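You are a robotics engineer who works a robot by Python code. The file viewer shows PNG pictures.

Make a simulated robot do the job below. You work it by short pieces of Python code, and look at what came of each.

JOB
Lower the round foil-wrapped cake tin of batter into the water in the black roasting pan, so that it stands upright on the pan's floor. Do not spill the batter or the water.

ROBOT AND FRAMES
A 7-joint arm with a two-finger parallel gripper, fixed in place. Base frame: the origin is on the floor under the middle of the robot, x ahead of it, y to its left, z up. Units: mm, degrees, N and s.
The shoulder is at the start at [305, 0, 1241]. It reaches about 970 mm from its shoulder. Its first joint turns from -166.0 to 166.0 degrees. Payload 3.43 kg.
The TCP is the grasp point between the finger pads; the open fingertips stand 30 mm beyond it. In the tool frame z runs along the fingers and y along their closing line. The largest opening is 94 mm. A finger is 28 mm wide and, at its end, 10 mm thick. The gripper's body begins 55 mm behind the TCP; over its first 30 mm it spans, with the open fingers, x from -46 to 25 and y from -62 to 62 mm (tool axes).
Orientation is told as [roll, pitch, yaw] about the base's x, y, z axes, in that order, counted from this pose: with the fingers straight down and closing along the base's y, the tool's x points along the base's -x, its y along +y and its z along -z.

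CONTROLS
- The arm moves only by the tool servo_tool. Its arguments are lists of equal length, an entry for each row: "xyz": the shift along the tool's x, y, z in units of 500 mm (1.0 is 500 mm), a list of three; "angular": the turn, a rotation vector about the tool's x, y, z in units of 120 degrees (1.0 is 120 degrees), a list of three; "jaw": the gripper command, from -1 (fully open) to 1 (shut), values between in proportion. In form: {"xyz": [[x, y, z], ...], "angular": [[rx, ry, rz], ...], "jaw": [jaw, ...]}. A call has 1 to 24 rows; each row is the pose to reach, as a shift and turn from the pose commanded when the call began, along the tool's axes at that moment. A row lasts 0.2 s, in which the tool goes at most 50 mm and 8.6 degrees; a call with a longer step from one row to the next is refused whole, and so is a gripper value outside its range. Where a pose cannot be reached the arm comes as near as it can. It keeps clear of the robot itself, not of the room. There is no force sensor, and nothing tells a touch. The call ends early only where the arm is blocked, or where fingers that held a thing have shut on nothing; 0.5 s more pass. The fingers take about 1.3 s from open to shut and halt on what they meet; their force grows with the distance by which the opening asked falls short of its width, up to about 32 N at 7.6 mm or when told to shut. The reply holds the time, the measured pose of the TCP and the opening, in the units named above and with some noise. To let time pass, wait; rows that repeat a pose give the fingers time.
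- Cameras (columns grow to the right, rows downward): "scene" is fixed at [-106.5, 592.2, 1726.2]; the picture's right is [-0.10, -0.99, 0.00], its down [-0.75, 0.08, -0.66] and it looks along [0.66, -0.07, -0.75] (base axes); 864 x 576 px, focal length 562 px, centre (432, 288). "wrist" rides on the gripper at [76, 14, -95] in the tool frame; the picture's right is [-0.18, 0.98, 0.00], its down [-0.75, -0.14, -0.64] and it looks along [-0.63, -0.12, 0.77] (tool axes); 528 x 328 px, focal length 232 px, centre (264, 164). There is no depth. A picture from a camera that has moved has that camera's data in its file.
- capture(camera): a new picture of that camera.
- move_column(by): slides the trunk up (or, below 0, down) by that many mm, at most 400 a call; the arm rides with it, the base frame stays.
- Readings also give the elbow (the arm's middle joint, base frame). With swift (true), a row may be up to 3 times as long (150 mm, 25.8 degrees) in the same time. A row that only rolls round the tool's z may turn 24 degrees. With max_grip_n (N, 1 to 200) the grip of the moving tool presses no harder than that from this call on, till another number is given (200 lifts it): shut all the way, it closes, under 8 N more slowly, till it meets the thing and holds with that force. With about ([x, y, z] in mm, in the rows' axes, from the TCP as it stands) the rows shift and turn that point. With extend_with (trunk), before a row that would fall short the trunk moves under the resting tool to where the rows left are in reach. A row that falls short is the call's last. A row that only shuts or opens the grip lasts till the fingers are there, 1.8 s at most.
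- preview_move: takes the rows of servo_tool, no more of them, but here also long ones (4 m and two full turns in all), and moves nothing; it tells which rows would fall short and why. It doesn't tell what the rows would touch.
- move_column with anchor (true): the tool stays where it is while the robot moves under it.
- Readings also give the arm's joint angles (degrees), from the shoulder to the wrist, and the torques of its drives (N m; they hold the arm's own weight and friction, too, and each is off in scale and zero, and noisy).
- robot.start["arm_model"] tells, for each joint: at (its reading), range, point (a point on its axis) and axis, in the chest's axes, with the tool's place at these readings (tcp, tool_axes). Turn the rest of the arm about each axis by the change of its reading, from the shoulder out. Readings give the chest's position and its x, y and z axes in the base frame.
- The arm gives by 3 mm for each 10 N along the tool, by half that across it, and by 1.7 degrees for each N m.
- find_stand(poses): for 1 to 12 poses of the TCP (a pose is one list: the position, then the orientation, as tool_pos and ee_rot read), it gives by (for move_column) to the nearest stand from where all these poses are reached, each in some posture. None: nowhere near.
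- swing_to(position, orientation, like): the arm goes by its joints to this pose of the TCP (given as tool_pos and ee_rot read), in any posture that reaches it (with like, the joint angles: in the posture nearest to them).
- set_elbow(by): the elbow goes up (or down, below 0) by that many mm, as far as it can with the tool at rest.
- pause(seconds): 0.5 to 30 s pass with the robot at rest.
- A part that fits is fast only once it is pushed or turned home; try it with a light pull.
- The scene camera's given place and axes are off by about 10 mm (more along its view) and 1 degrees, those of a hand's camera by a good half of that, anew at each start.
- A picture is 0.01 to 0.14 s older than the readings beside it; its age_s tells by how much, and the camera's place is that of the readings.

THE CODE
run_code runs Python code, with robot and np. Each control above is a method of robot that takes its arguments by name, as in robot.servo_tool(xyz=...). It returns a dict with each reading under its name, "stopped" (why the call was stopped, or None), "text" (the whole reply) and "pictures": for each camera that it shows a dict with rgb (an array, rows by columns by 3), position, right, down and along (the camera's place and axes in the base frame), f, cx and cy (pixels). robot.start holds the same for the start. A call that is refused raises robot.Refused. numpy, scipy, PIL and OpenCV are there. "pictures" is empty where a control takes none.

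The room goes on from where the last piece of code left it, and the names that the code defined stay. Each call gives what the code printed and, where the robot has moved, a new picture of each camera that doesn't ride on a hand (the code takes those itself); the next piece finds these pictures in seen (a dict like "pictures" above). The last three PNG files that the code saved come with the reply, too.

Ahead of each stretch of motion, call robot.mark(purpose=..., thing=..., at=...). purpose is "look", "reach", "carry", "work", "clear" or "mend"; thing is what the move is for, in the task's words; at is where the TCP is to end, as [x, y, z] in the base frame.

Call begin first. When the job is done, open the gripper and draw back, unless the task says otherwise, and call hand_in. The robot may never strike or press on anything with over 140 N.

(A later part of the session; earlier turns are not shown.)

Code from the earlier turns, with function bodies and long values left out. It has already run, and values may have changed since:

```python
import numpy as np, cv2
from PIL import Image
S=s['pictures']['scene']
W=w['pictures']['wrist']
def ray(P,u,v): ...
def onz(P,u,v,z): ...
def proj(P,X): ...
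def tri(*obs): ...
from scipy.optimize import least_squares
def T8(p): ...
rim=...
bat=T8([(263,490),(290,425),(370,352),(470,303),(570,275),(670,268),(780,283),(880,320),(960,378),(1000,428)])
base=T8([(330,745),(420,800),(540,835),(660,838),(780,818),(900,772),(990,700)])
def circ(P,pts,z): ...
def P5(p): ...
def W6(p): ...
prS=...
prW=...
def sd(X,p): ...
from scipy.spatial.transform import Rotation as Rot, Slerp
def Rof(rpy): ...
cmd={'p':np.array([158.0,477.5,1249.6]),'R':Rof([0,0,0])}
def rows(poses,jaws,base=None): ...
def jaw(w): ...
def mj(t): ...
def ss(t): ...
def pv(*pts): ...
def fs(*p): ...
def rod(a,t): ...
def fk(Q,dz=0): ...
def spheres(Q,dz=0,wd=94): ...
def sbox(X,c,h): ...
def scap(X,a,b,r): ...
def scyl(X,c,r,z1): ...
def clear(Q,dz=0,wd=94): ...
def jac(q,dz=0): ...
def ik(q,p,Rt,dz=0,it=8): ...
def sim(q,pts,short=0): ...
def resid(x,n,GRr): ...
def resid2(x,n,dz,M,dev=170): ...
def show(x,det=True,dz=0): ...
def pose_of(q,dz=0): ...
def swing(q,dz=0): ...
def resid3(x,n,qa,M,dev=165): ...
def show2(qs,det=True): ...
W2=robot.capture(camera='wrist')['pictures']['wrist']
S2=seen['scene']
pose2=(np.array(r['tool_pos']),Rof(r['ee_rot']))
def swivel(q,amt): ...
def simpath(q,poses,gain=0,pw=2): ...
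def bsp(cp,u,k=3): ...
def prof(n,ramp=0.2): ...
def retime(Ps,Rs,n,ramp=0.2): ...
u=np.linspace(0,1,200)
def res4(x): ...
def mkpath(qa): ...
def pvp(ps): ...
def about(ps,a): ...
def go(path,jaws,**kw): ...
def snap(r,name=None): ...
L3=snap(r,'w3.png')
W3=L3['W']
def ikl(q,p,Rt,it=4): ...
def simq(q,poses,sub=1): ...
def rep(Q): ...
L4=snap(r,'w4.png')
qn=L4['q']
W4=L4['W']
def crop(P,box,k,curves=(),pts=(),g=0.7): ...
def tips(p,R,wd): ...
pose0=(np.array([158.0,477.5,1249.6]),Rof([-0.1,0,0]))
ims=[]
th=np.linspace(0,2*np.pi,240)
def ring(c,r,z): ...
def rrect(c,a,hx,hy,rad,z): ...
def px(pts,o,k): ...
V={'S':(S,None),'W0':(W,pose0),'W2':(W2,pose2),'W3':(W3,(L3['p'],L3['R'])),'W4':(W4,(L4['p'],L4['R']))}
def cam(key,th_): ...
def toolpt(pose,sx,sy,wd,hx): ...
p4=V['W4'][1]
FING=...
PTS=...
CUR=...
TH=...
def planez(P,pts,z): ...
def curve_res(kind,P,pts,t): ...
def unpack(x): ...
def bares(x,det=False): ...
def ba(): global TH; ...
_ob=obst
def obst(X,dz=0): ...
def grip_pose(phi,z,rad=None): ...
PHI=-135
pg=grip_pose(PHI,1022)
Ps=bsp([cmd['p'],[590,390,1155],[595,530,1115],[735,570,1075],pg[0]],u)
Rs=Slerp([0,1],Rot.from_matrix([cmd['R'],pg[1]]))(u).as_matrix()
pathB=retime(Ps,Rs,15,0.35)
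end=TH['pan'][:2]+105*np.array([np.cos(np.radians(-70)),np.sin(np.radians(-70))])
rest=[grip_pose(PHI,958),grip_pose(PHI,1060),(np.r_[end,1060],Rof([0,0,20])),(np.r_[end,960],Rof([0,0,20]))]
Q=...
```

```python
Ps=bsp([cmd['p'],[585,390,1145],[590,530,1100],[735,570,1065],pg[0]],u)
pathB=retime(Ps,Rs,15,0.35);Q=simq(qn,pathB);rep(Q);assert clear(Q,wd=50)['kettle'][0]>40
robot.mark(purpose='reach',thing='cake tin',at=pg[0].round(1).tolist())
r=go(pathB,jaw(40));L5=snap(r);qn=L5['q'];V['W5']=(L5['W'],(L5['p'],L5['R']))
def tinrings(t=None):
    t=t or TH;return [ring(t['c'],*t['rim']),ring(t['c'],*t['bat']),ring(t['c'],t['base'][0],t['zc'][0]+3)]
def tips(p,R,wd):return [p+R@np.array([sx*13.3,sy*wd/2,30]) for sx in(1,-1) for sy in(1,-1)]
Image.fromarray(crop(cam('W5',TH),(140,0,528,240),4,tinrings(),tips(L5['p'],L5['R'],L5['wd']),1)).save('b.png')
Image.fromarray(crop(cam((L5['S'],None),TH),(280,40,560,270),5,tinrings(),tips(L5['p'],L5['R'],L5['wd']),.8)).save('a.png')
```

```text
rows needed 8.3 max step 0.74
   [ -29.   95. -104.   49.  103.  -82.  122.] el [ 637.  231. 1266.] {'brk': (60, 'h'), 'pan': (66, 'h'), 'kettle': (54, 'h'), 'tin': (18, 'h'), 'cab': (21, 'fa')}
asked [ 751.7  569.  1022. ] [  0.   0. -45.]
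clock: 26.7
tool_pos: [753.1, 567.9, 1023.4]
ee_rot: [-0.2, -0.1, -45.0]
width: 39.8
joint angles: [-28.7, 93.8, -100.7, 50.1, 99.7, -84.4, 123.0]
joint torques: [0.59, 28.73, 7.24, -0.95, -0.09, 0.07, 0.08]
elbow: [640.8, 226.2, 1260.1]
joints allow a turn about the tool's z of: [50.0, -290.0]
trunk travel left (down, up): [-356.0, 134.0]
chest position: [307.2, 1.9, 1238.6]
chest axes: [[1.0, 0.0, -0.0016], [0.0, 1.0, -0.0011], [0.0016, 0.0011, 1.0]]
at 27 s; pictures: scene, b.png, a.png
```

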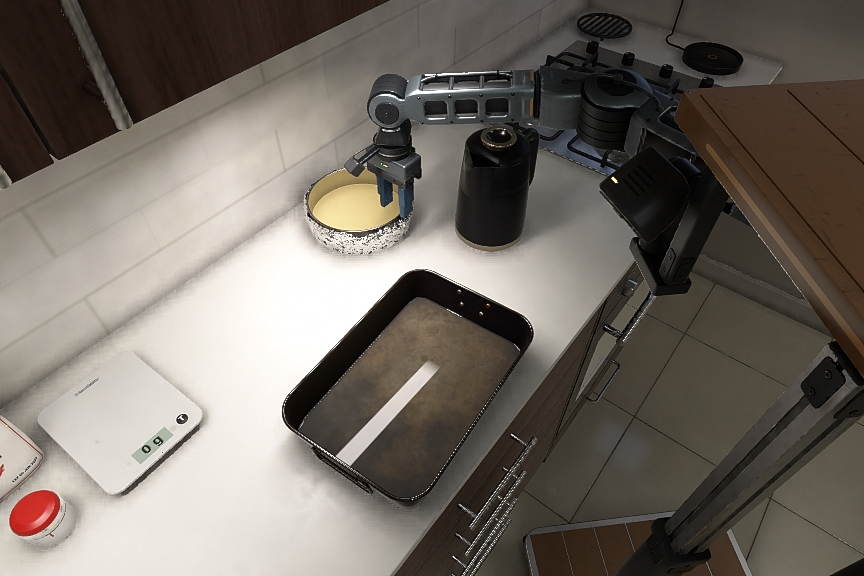

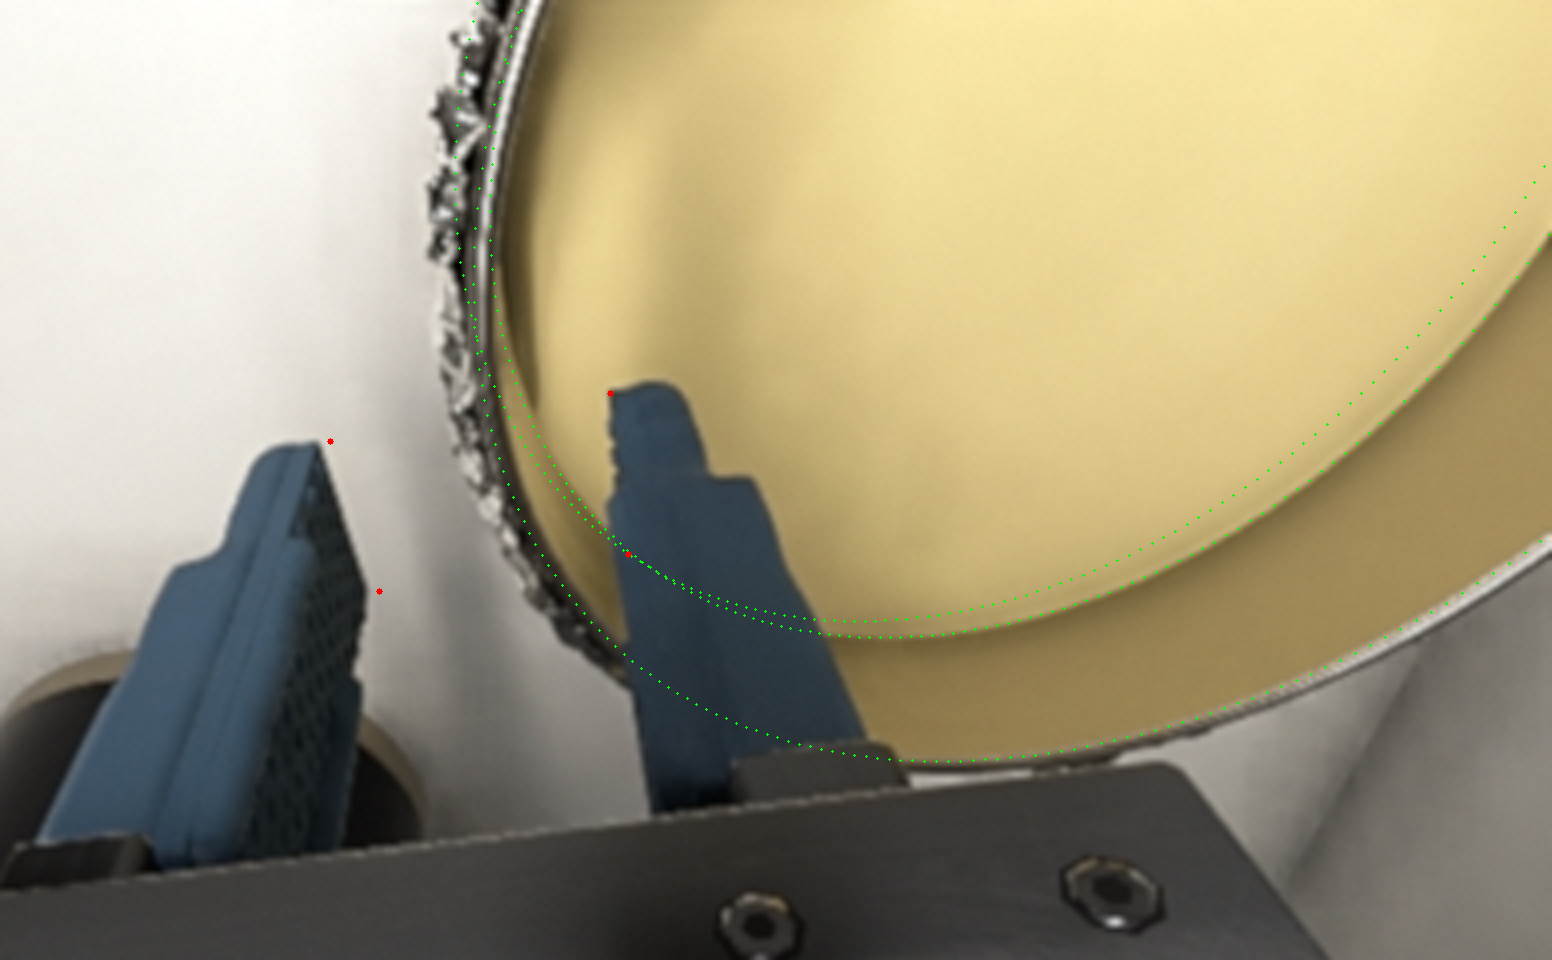

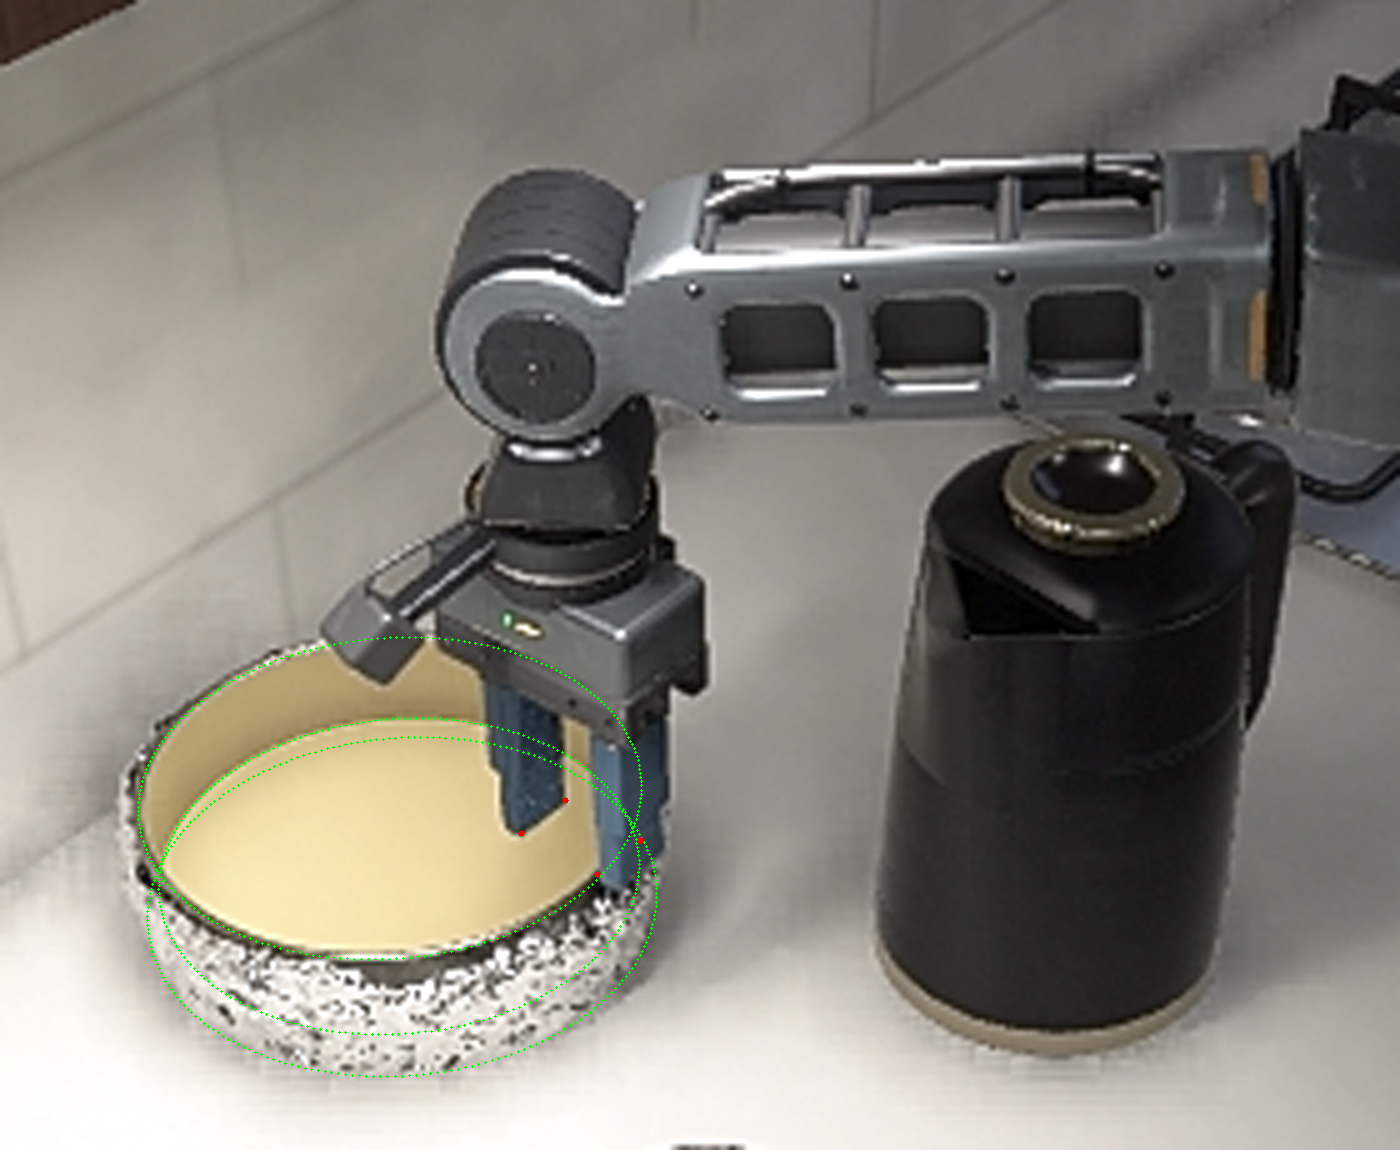

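```python
CUR+=[('rim','W5',px([(533,5),(508,75),(492,160),(484,250),(484,330),(497,440),(530,540),(570,608),(610,652),(950,765),(1050,757),(1200,722),(1330,672),(1450,606),(1545,545)],(140,0),4)),
 ('bat','W5',px([(508,350),(530,410),(570,482),(600,520),(830,634),(900,638),(1000,628),(1100,600),(1200,552),(1300,488),(1400,405),(1480,322),(1545,240)],(140,0),4))]
p5=V['W5'][1]
FING+=[('S',p5,1,1,40,px((521,835),(280,40),5)),('S',p5,-1,1,40,px((563,801),(280,40),5)),('S',p5,1,-1,40,px((598,876),(280,40),5))]
ba()
print(grip_pose(PHI,958))
```

```text
sp [-4.2 12.5 -1.2] +- [1.5 2.4 2.7]
sr [-0.5 -0.1 -0.9] +- [0.2 0.1 0.1]
wp [-7.5  0.6  3.4] +- [0.6 0.5 0.8]
wr [ 0.1  0.4 -0.1] +- [0.1 0.1 0.1]
hx [13.3] +- [0.4]
c [827.5 642.6] +- [0.6 0.7]
rim [105.  965.3] +- [0.4 1. ]
bat [102.7 921.4] +- [0.7 1.3]
base [110.] +- [1.5]
zc [901.4] +- [1.]
pan [388.4 566.5 -40.3 188.4 129.9  42.8 972.3] +- [0.7 0.9 0.2 0.5 0.5 1.5 0.7]
wat [172.5 114.1  23.3 911.5] +- [0.7 1.1 2.6 1.1]
edge [-44.8 519.1] +- [0.1 1. ]
p_T [365.6 937.9 920.9] +- [1.7 2.3 2.1]
p_r1 [542.1 464.6 931.9] +- [10.9  2.3 12. ]
p_r2 [513.  433.7 934.6] +- [11.5  3.  13.3]
p_r3 [505.6 425.1 964.9] +- [10.5  2.9 11.6]
p_r5 [267.3 708.  962.8] +- [1.3 1.7 1.9]
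p_r6 [264.4 697.5 936.9] +- [1.5 1.9 2.2]
p_knob [ 770.6  369.  1130.8] +- [2.6 3.4 1.8]
p_spout [ 721.4  432.6 1104.1] +- [2.5 2.1 2.2]
[('prior', 0.9), ('fW4', 0.1), ('fW4', 0.1), ('fW4', 1.7), ('fW0', 0.9), ('fW0', 1.3), ('fW0', 0.2), ('fW0', 0.2), ('fS', 0.4), ('fS', 0.3), ('fS', 0.5), ('fS', 0.2), ('fS', 0.4), ('fS', 0.2), ('fS', 0.2), ('fS', 0.1), ('fS', 0.2), ('TS', 0.5), ('TW0', 0.4), ('TW3', 0.2), ('r1S', 0.2), ('r1W0', 0.3), ('r2S', 0.2), ('r2W0', 0.3), ('r3S', 0.3), ('r3W0', 0.4), ('r5W3', 0.1), ('r5W0', 0.1), ('r6W3', 0.5), ('r6W0', 0.3), ('knobS', 0.1), ('knobW3', 0.0), ('spoutS', 0.1), ('spoutW3', 0.8), ('spoutW4', 0.4), ('rimS', 0.4), ('batS', 0.5), ('baseS', 0.3), ('panS', 0.7), ('panW0', 0.7), ('rimW4', 1.0), ('batW4', 0.4), ('baseW4', 0.4), ('panW3', 0.7), ('watW3', 0.6), ('watS', 0.5), ('watW0', 0.7), ('edgeW2', 1.3), ('edgeW0', 0.8), ('edgeW3', 0.5), ('edgeW4', 0.9), ('edgeS', 1.9), ('rimW5', 0.9), ('batW5', 0.5)]
(array([753.22889345, 568.37483479, 958.        ]), array([[-0.70710678,  0.70710678,  0.        ],
       [ 0.70710678,  0.70710678,  0.        ],
       [ 0.        ,  0.        , -1.        ]]))
at 27 s; pictures: none, as the robot has not moved
```

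```python
def line(p1,R1,n,ramp=0.5):
    s=prof(n,ramp);sl=Slerp([0,1],Rot.from_matrix([cmd['R'],R1]));return [(cmd['p']+t*(np.array(p1,float)-cmd['p']),sl(min(t,1)).as_matrix()) for t in s]
g=np.array([752.6,569.0,956.8]);path=line(g,Rof([0,0,-45]),7)
robot.mark(purpose='reach',thing='cake tin',at=g.tolist())
r=go(path+[path[-1]],[jaw(w_) for w_ in(40,40,40,36,32,28,24)]+[1]);L6=snap(r);qn=L6['q']
Image.fromarray(crop(cam((L6['W'],(L6['p'],L6['R'])),TH),(140,0,528,240),4,tinrings(),(),1)).save('b.png')
Image.fromarray(crop(cam((L6['S'],None),TH),(280,60,560,270),5,tinrings(),(),.8)).save('a.png')
```

```text
asked [752.6 569.  956.8] [  0.   0. -45.]
clock: 28.9
tool_pos: [751.9, 568.7, 957.2]
ee_rot: [0.2, -0.3, -44.7]
width: 11.6
joint angles: [-29.7, 88.9, -103.2, 48.4, 97.6, -79.3, 122.4]
joint torques: [1.68, 28.19, 6.11, -1.4, -0.14, -0.04, 0.31]
elbow: [634.2, 230.8, 1223.6]
joints allow a turn about the tool's z of: [50.0, -290.0]
trunk travel left (down, up): [-356.0, 134.0]
chest position: [307.5, 2.2, 1239.2]
chest axes: [[1.0, 0.0, -0.0016], [0.0, 1.0, -0.0011], [0.0016, 0.0011, 1.0]]
at 29 s; pictures: scene, b.png, a.png
```

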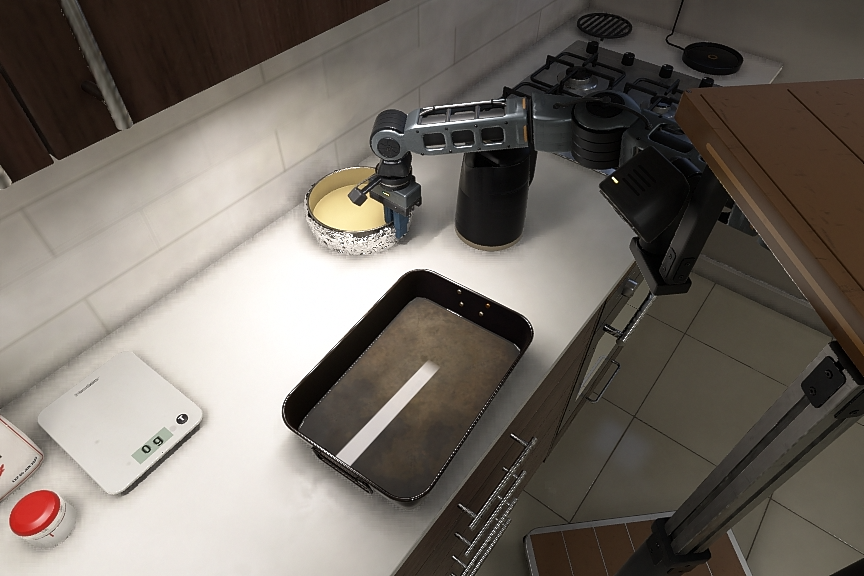

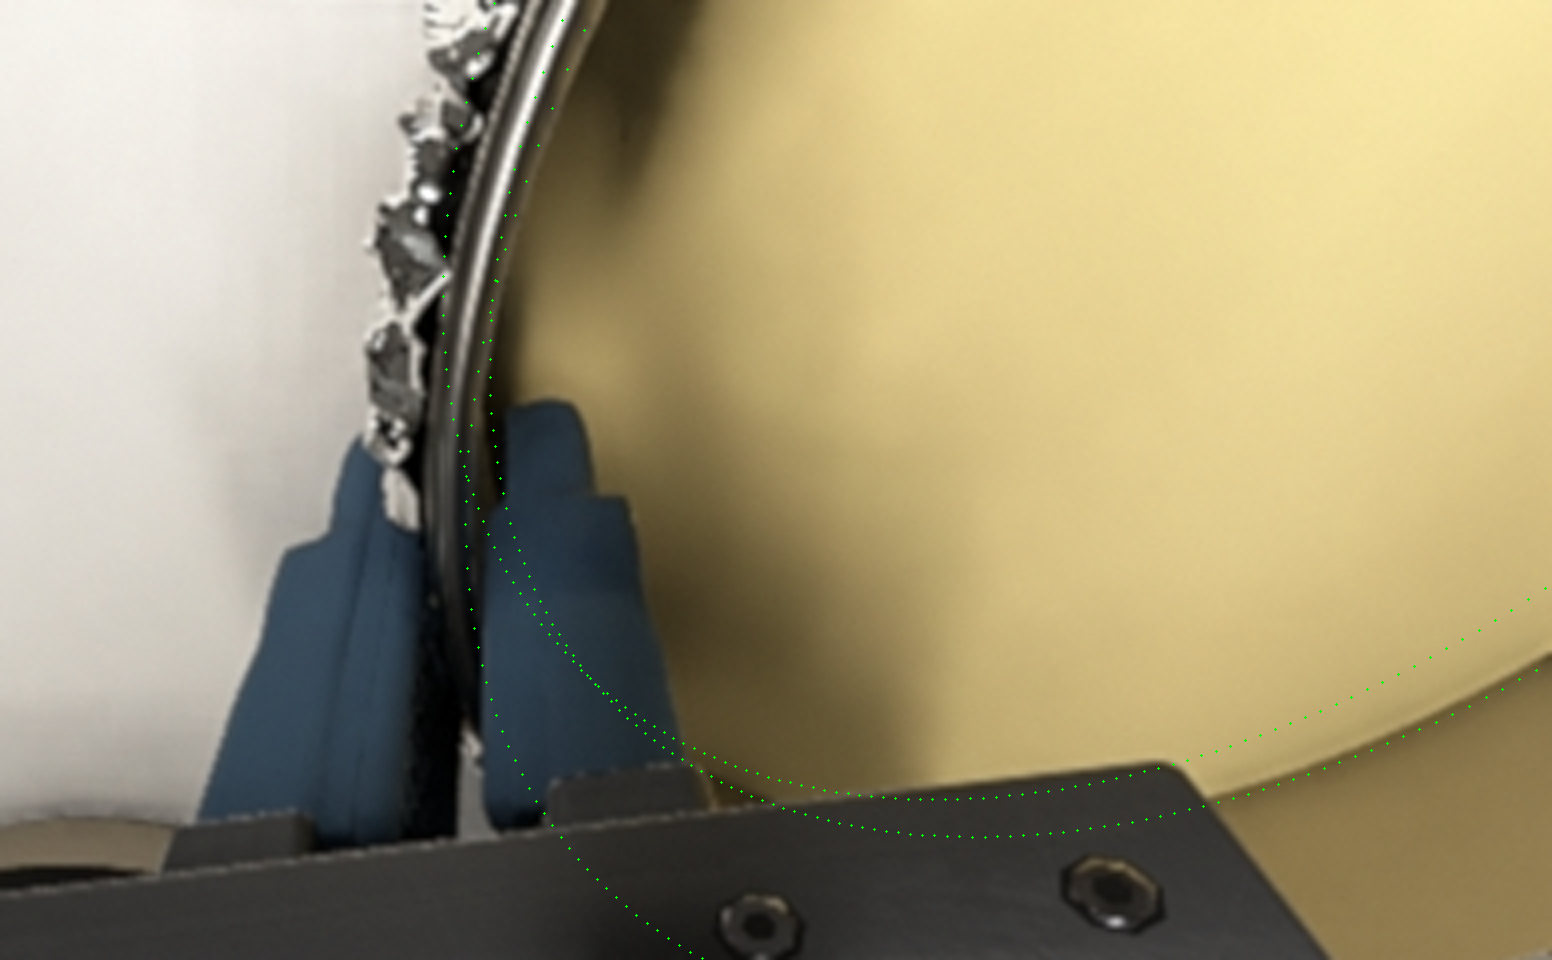

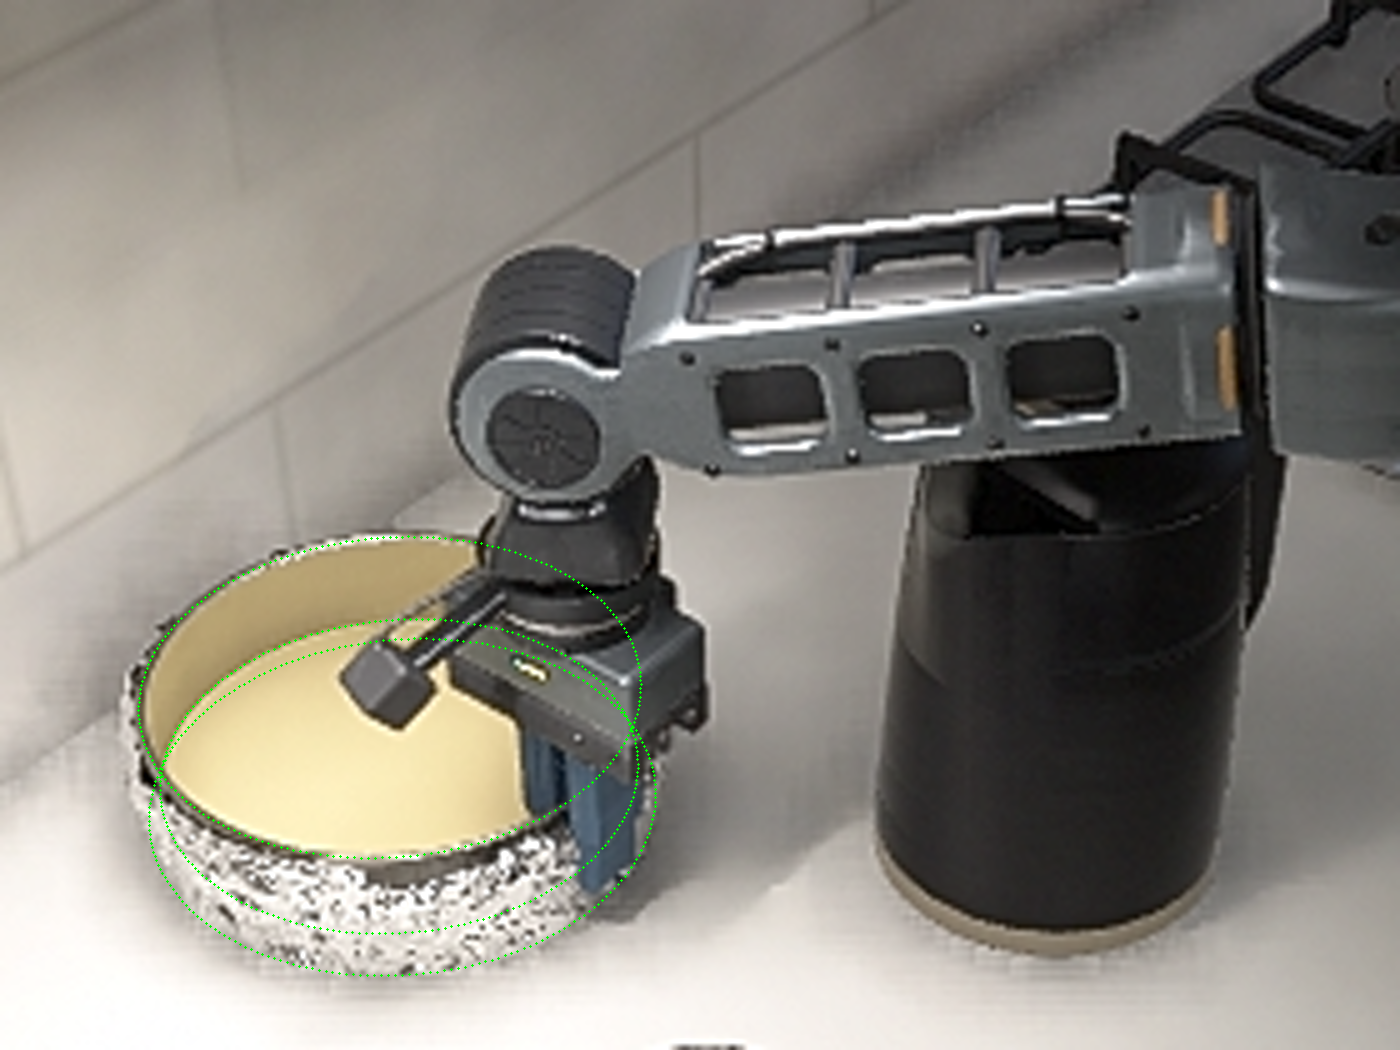

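```python
path=line([748,567,997],Rof([0,0,-45]),7)
robot.mark(purpose='carry',thing='cake tin',at=[748,567,997])
r=go(path,1);L7=snap(r);qn=L7['q']
def moved(L,L0=None):
    L0=L0 or L6;return [(c-L0['p'])@L0['R']@L['R'].T+L['p'] for c in tinrings()]
Image.fromarray(crop(cam((L7['W'],(L7['p'],L7['R'])),TH),(140,0,528,240),4,moved(L7),(),1)).save('b.png')
Image.fromarray(crop(cam((L7['S'],None),TH),(280,130,450,270),8,moved(L7),(),.9)).save('a.png')
```

```text
asked [748. 567. 997.] [  0.   0. -45.]
clock: 31.4
tool_pos: [747.7, 567.7, 995.7]
ee_rot: [-0.4, 0.2, -45.0]
width: 11.7
joint angles: [-28.3, 91.6, -100.7, 51.4, 98.3, -82.7, 123.9]
joint torques: [1.22, 33.37, 9.61, -1.55, -0.71, 0.77, 0.11]
elbow: [640.5, 225.0, 1243.4]
joints allow a turn about the tool's z of: [50.0, -290.0]
trunk travel left (down, up): [-356.0, 134.0]
chest position: [307.8, 2.6, 1239.0]
chest axes: [[1.0, 0.0, -0.0018], [0.0, 1.0, -0.0014], [0.0018, 0.0014, 1.0]]
at 31 s; pictures: scene, b.png, a.png
```

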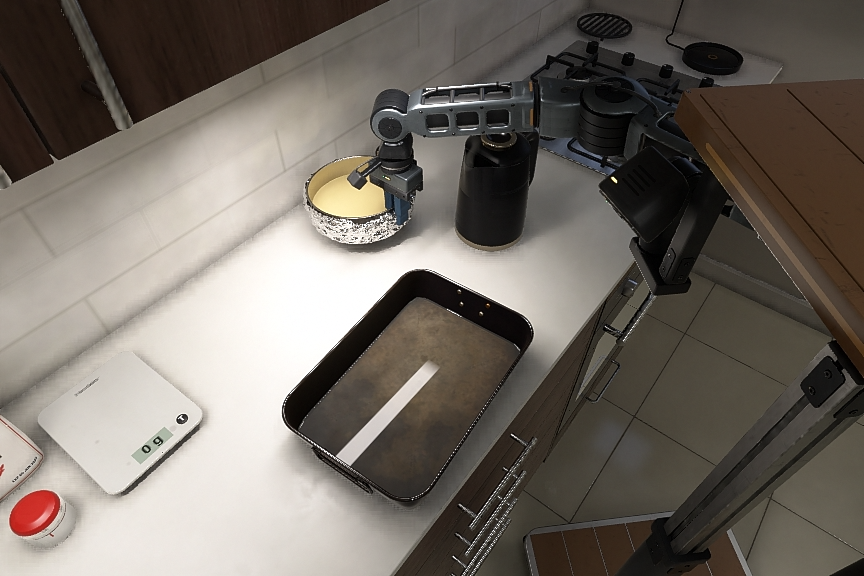

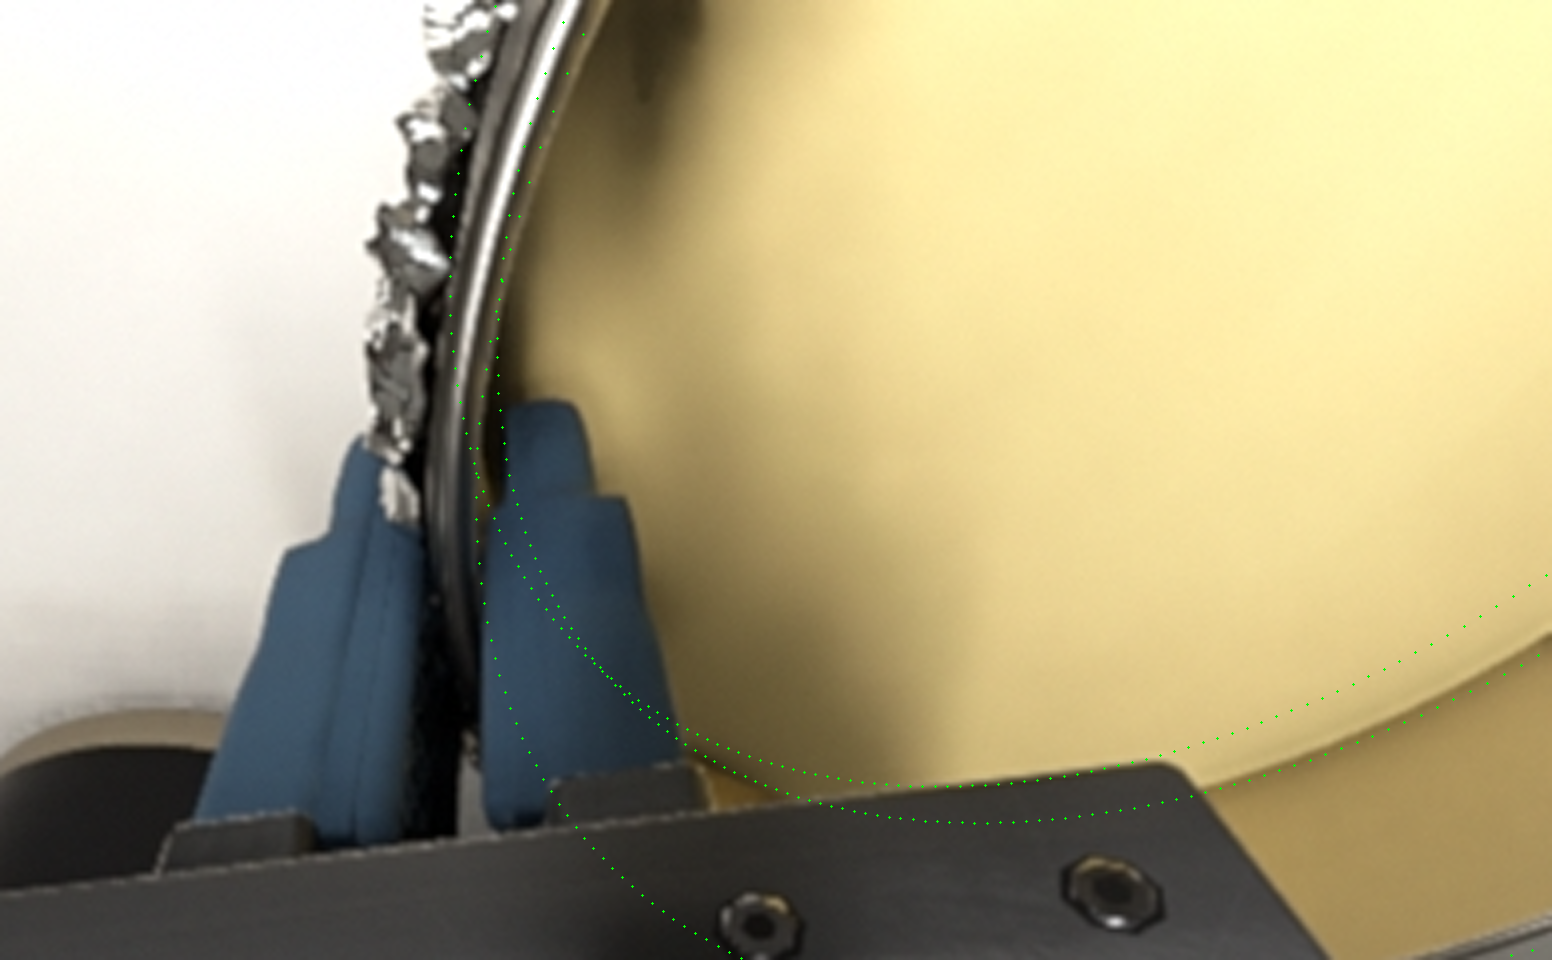

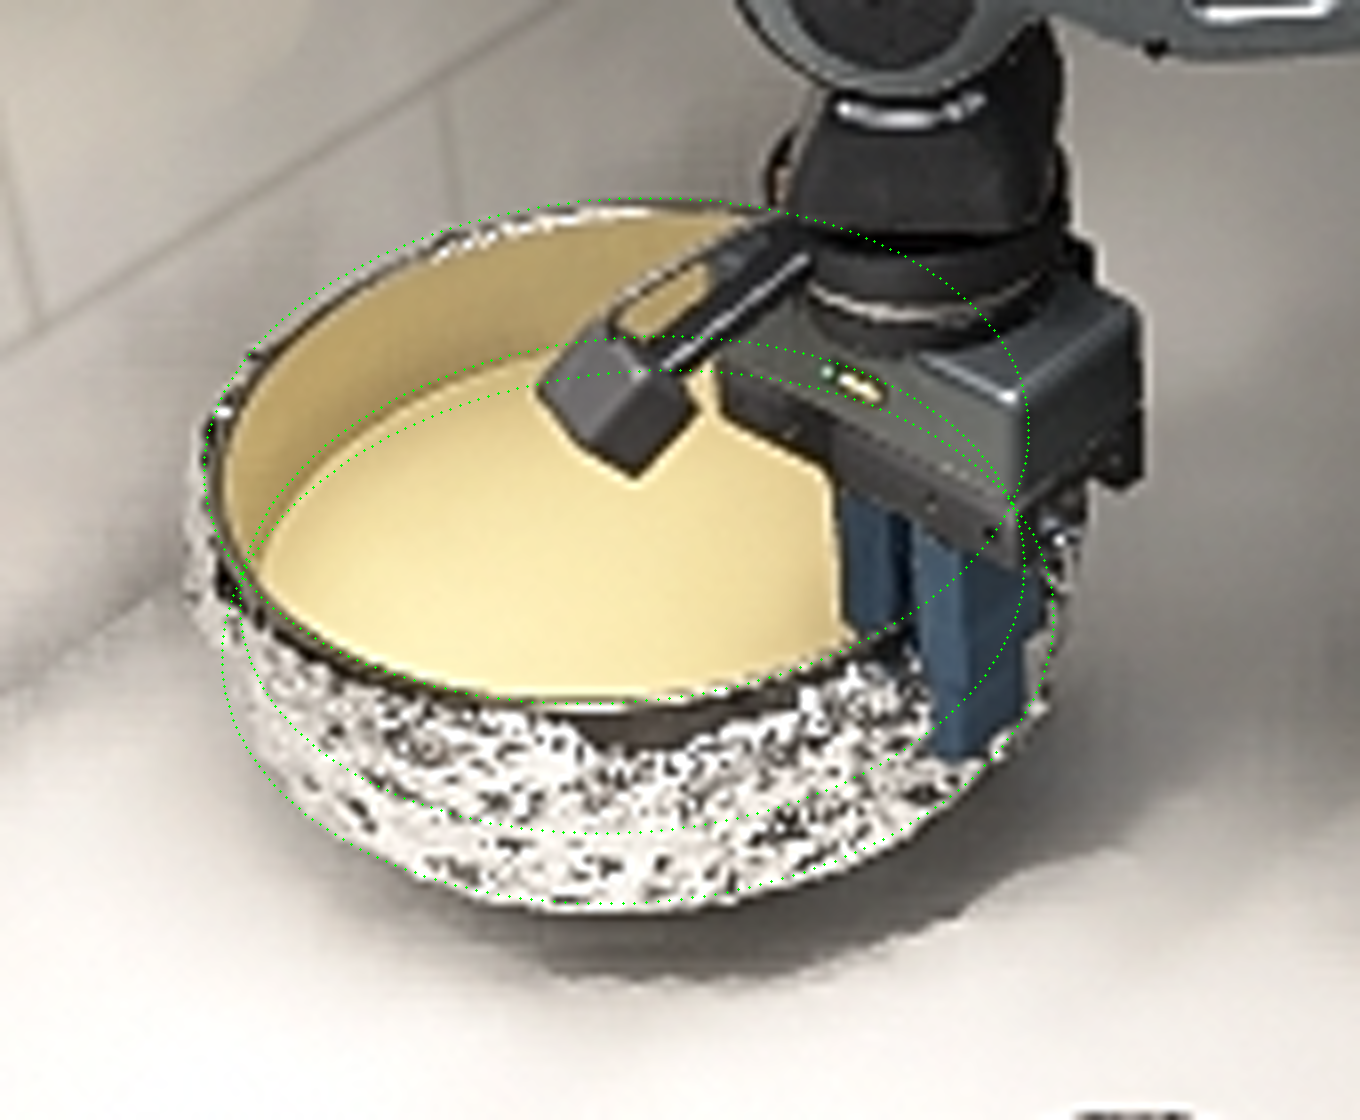

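```python
OFF=np.array([0,104.8,0.])
c0=cmd['p']+cmd['R']@OFF;PC=TH['pan'][:2]
Cs=bsp([c0,[c0[0]-6,c0[1]-1,1050],[740,630,1060],[560,597,1056],[*PC,1052]],u)
Lc=np.r_[0,np.cumsum(np.linalg.norm(np.diff(Cs,axis=0),axis=1))];Lc/=Lc[-1]
Rs=np.array([Rof([1.0*min(1,t*4),0,-45+65*ss(np.clip((t-0.1)/0.9,0,1))]) for t in Lc]);Ps=Cs-Rs@OFF
pathC=retime(Ps,Rs,24,0.42);Q=simq(qn,pathC);rep(Q)
over=sd(Cs[:,:2],TH['pan'])<120;print('base over rim',(Cs[over,2]-56-4-975).min())
txt=pvp(pathC);print(txt);assert txt.startswith('every') and clear(Q,wd=12)['kettle'][0]>25 and (Cs[over,2]-56-4-975).min()>10
robot.mark(purpose='carry',thing='cake tin',at=pathC[-1][0].round(1).tolist())
r=go(pathC,1);L8=snap(r);qn=L8['q']
def panrings():return [rrect(TH['pan'][:2],*TH['pan'][2:]),rrect(TH['pan'][:2],TH['pan'][2],*TH['wat'])]
Image.fromarray(crop(cam((L8['W'],(L8['p'],L8['R'])),TH),(0,0,528,260),3,moved(L8)+panrings(),(),.8)).save('b.png')
Image.fromarray(crop(cam((L8['S'],None),TH),(270,240,550,520),5,moved(L8)+panrings(),(),.8)).save('a.png')
```

```text
rows needed 10.3 max step 0.62
   [-23.  99. -95. 114.  96. -81. 117.] el [ 656.  193. 1302.] {'brk': (46, 'fa'), 'counter': (55, 'h'), 'pan': (28, 'h'), 'kettle': (52, 'h'), 'tin': (-5, 'h'), 'cab': (67, 'fa')}
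base over rim 17.0
every row is in reach
asked [ 424.3  468.  1050.2] [ 1.  0. 20.]
clock: 36.5
tool_pos: [425.6, 466.1, 1051.4]
ee_rot: [1.0, -0.1, 19.8]
width: 11.7
joint angles: [-23.2, 100.2, -95.3, 114.5, 96.5, -80.2, 117.0]
joint torques: [1.24, 22.03, 12.73, -1.94, -0.47, 0.86, 0.09]
elbow: [655.8, 193.3, 1308.4]
joints allow a turn about the tool's z of: [50.0, -280.0]
trunk travel left (down, up): [-356.0, 134.0]
chest position: [307.4, 2.3, 1238.7]
chest axes: [[1.0, 0.0, -0.0015], [0.0, 1.0, -0.0012], [0.0015, 0.0012, 1.0]]
at 37 s; pictures: scene, b.png, a.png
```

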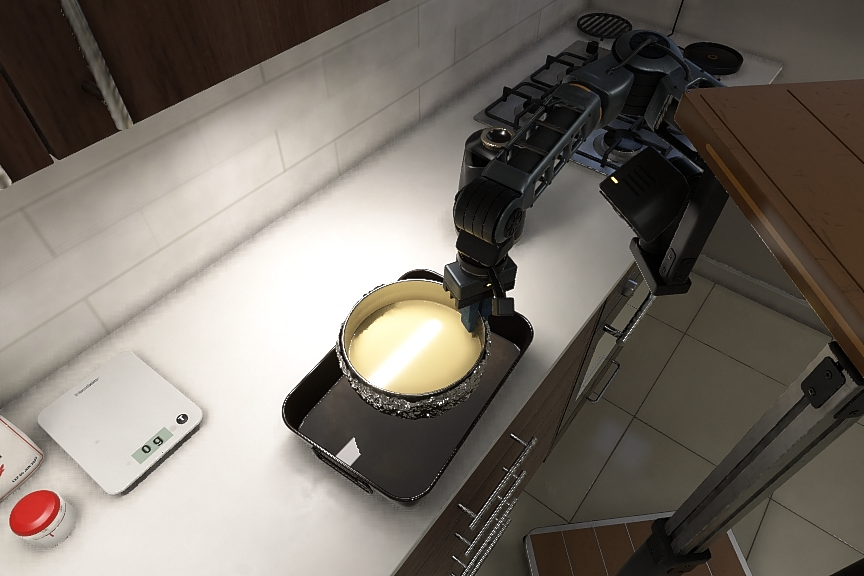

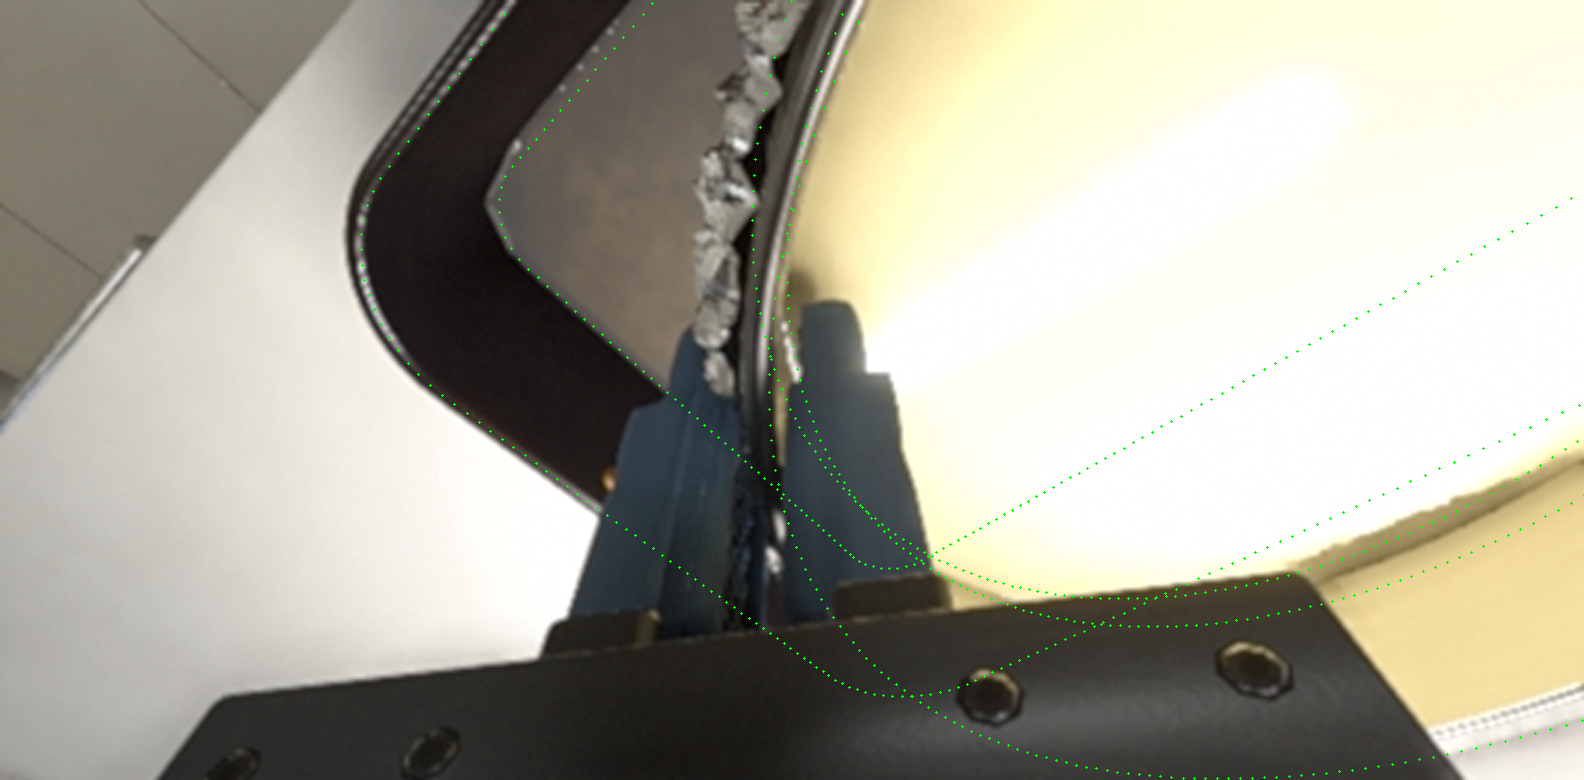

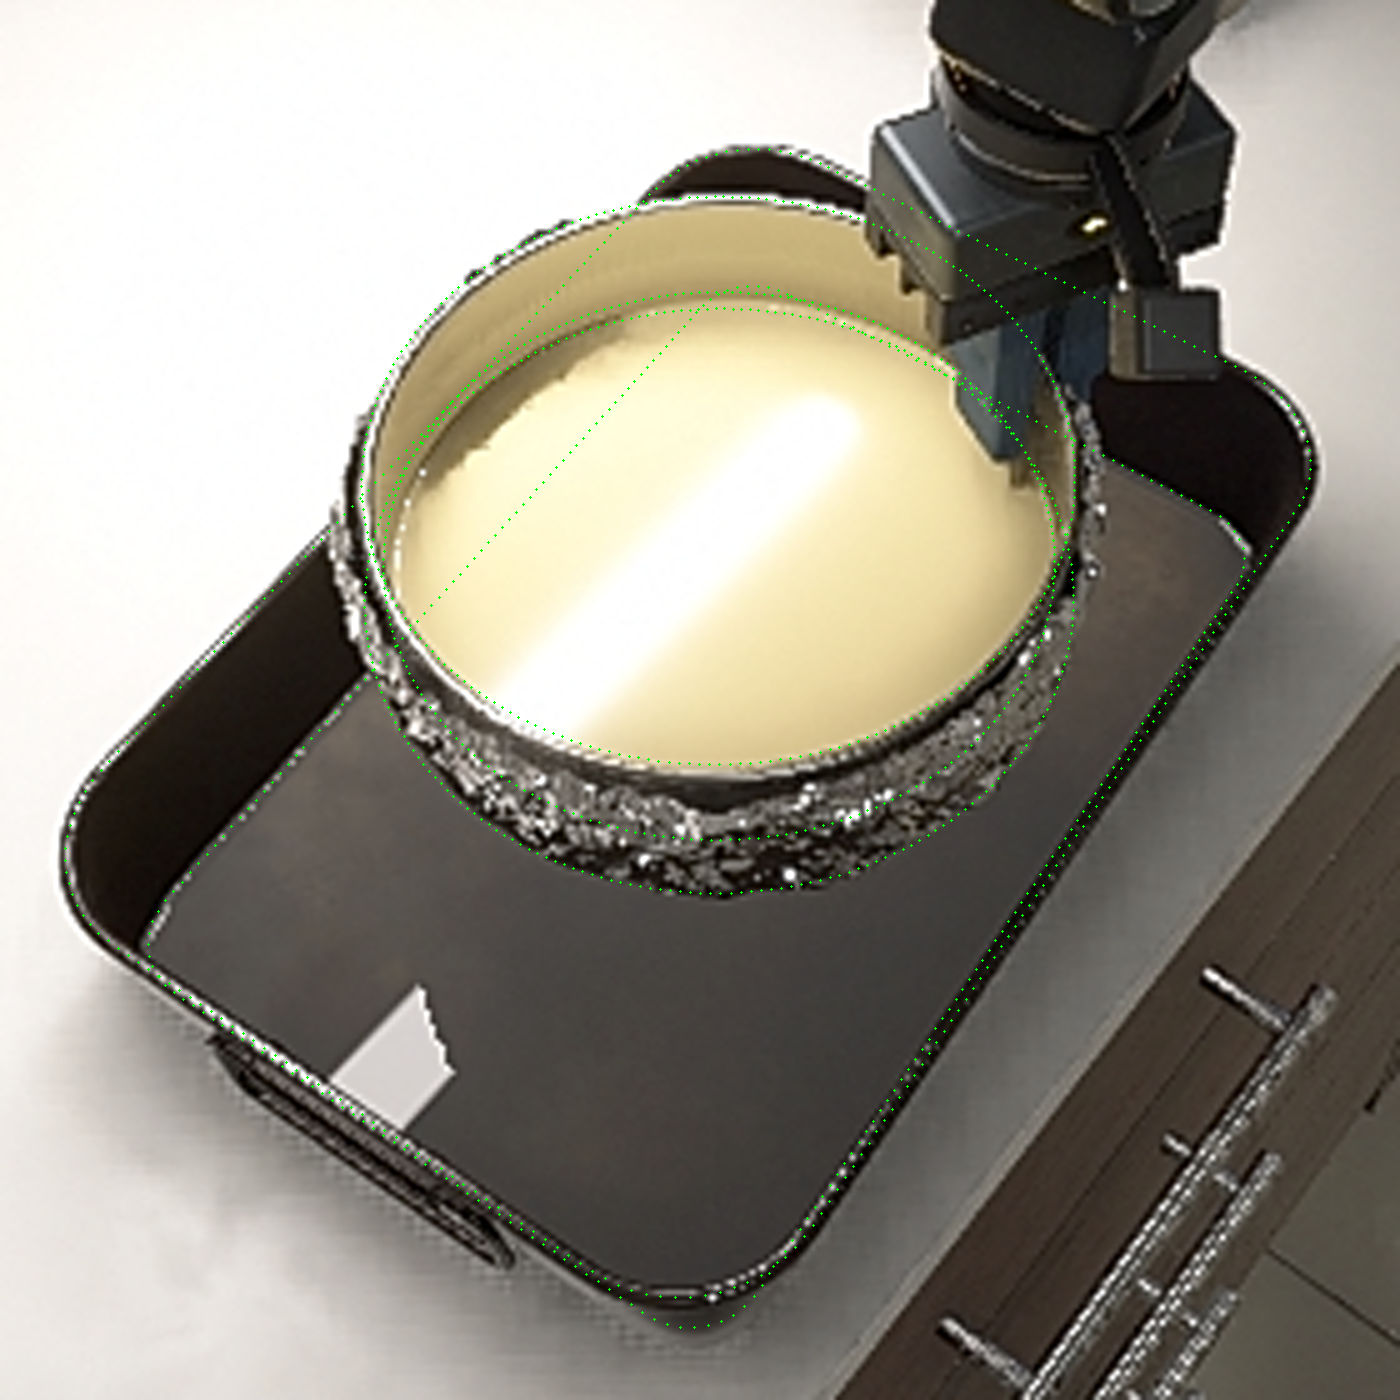

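```python
V['W8']=(L8['W'],(L8['p'],L8['R']))
CUR+=[('pan','W8',px([(500,8),(455,68),(410,125),(375,175),(358,225),(364,285),(395,348),(440,398),(520,455),(590,505)],(0,0),3)),
('wat','W8',px([(625,8),(580,65),(515,146),(489,203),(512,255),(580,318),(655,385)],(0,0),3)),
('pan','S',px([(1250,375),(1290,405),(1312,460),(1295,520),(1240,605),(1170,705)],(270,240),5))]
import io,contextlib
with contextlib.redirect_stdout(io.StringIO()):ba()
print({k:TH[k].round(1) for k in('pan','wat','zc','rim','c')})
rimS=px([(362,500),(378,410),(425,325),(500,258),(600,213),(700,198),(790,202),(855,217),(1060,385),(1077,470),(1065,565),(1020,650),(940,722),(850,760),(740,776),(640,762),(540,722),(450,660),(390,585)],(270,240),5)
rimW=px([(850,5),(820,80),(795,160),(775,250),(763,330),(762,400),(1450,728),(1510,712),(1575,693)],(0,0),3)
def fit_tin(obs,x0):
    def f(x):
        n=np.array([x[3],x[4],1]);n/=np.linalg.norm(n);o=[]
        for P,pts in obs:
            def e(pp):
                d=P['along']+np.outer((pp[:,0]-P['cx'])/P['f'],P['right'])+np.outer((pp[:,1]-P['cy'])/P['f'],P['down'])
                X=P['position']+d*(((x[:3]-P['position'])@n)/(d@n))[:,None];return np.linalg.norm(X-x[:3],axis=1)-TH['rim'][0]
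            e0=e(pts);o.append(e0/(2*np.hypot(e(pts+[.5,0])-e0,e(pts+[0,.5])-e0)))
        return np.concatenate(o)
    r_=least_squares(f,x0);x=r_.x;print('rim centre',x[:3].round(1),'tilt',np.degrees(x[3:]).round(1),'rms',r_.fun.std().round(2),'sd',np.sqrt(np.diag(np.linalg.inv(r_.jac.T@r_.jac))).round(3));return x
xt=fit_tin([(cam('S',TH),rimS),(cam('W8',TH),rimW)],[389,565,1059,0,0])
a=np.radians(TH['pan'][2]);EL=np.array([np.cos(a),np.sin(a)]);EW=np.array([-np.sin(a),np.cos(a)])
bc=xt[:2]-63*xt[3:];print('base centre',bc.round(1),'along/across',((bc-TH['pan'][:2])@EL).round(1),((bc-TH['pan'][:2])@EW).round(1))
print('rigid',moved(L8)[0].mean(0).round(1),moved(L8)[2].mean(0).round(1))
Image.fromarray(np.vstack([L6['W']['rgb'],L7['W']['rgb'],L8['W']['rgb']])).resize((792,1476),Image.BICUBIC).save('c.png')
```

```text
{'pan': array([388.2, 565.4, -40.4, 188.6, 129.7,  44.1, 972.7]), 'wat': array([173.1, 116.1,  24.7, 910.9]), 'zc': array([901.4]), 'rim': array([105. , 965.1]), 'c': array([827.7, 642.4])}
rim centre [ 394.5  565.  1053.3] tilt [-0.9 -0.7] rms 1.09 sd [1.235 0.164 1.714 0.01  0.013]
base centre [395.5 565.8] along/across 5.4 5.0
rigid [ 391.9  566.5 1060.8] [ 391.5  567.3 1000.1]
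at 37 s; pictures: c.png
```

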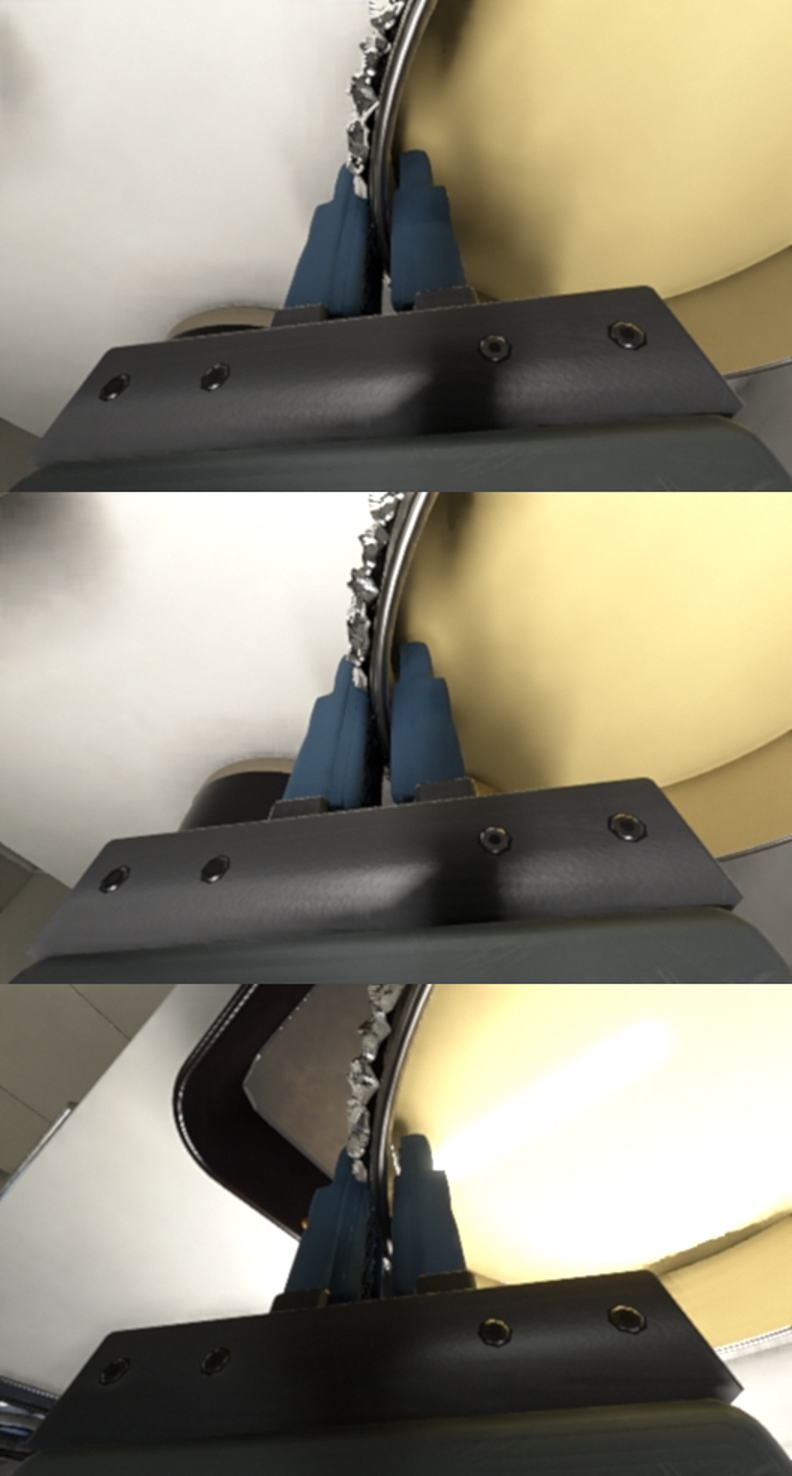

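```python
tgt=cmd['p']+[-3.0,-0.6,0];tgt[2]=974
path=line(tgt,Rof([1.0,0,20]),10)
robot.mark(purpose='carry',thing='cake tin',at=tgt.round(1).tolist())
r=go(path,1);L9=snap(r);qn=L9['q']
Image.fromarray(crop(cam((L9['W'],(L9['p'],L9['R'])),TH),(0,0,528,260),3,panrings(),(),.8)).save('b.png')
Image.fromarray(crop(cam((L9['S'],None),TH),(310,280,510,480),7,[ring(TH['pan'][:2],105,L9['p'][2]+7.5)]+panrings(),(),.7)).save('a.png')
```

```text
asked [421.3 467.4 974. ] [ 1.  0. 20.]
clock: 39.4
tool_pos: [420.3, 467.9, 974.7]
ee_rot: [1.1, 0.0, 20.2]
width: 11.7
joint angles: [-24.7, 95.2, -102.6, 114.2, 89.0, -75.4, 118.3]
joint torques: [0.92, 21.59, 12.38, -0.41, -0.56, 0.84, 0.1]
elbow: [652.4, 200.9, 1265.5]
joints allow a turn about the tool's z of: [50.0, -290.0]
trunk travel left (down, up): [-356.0, 134.0]
chest position: [306.4, 1.1, 1236.6]
chest axes: [[1.0, 0.0, -0.0015], [0.0, 1.0, -0.0012], [0.0015, 0.0012, 1.0]]
at 39 s; pictures: scene, b.png, a.png
```

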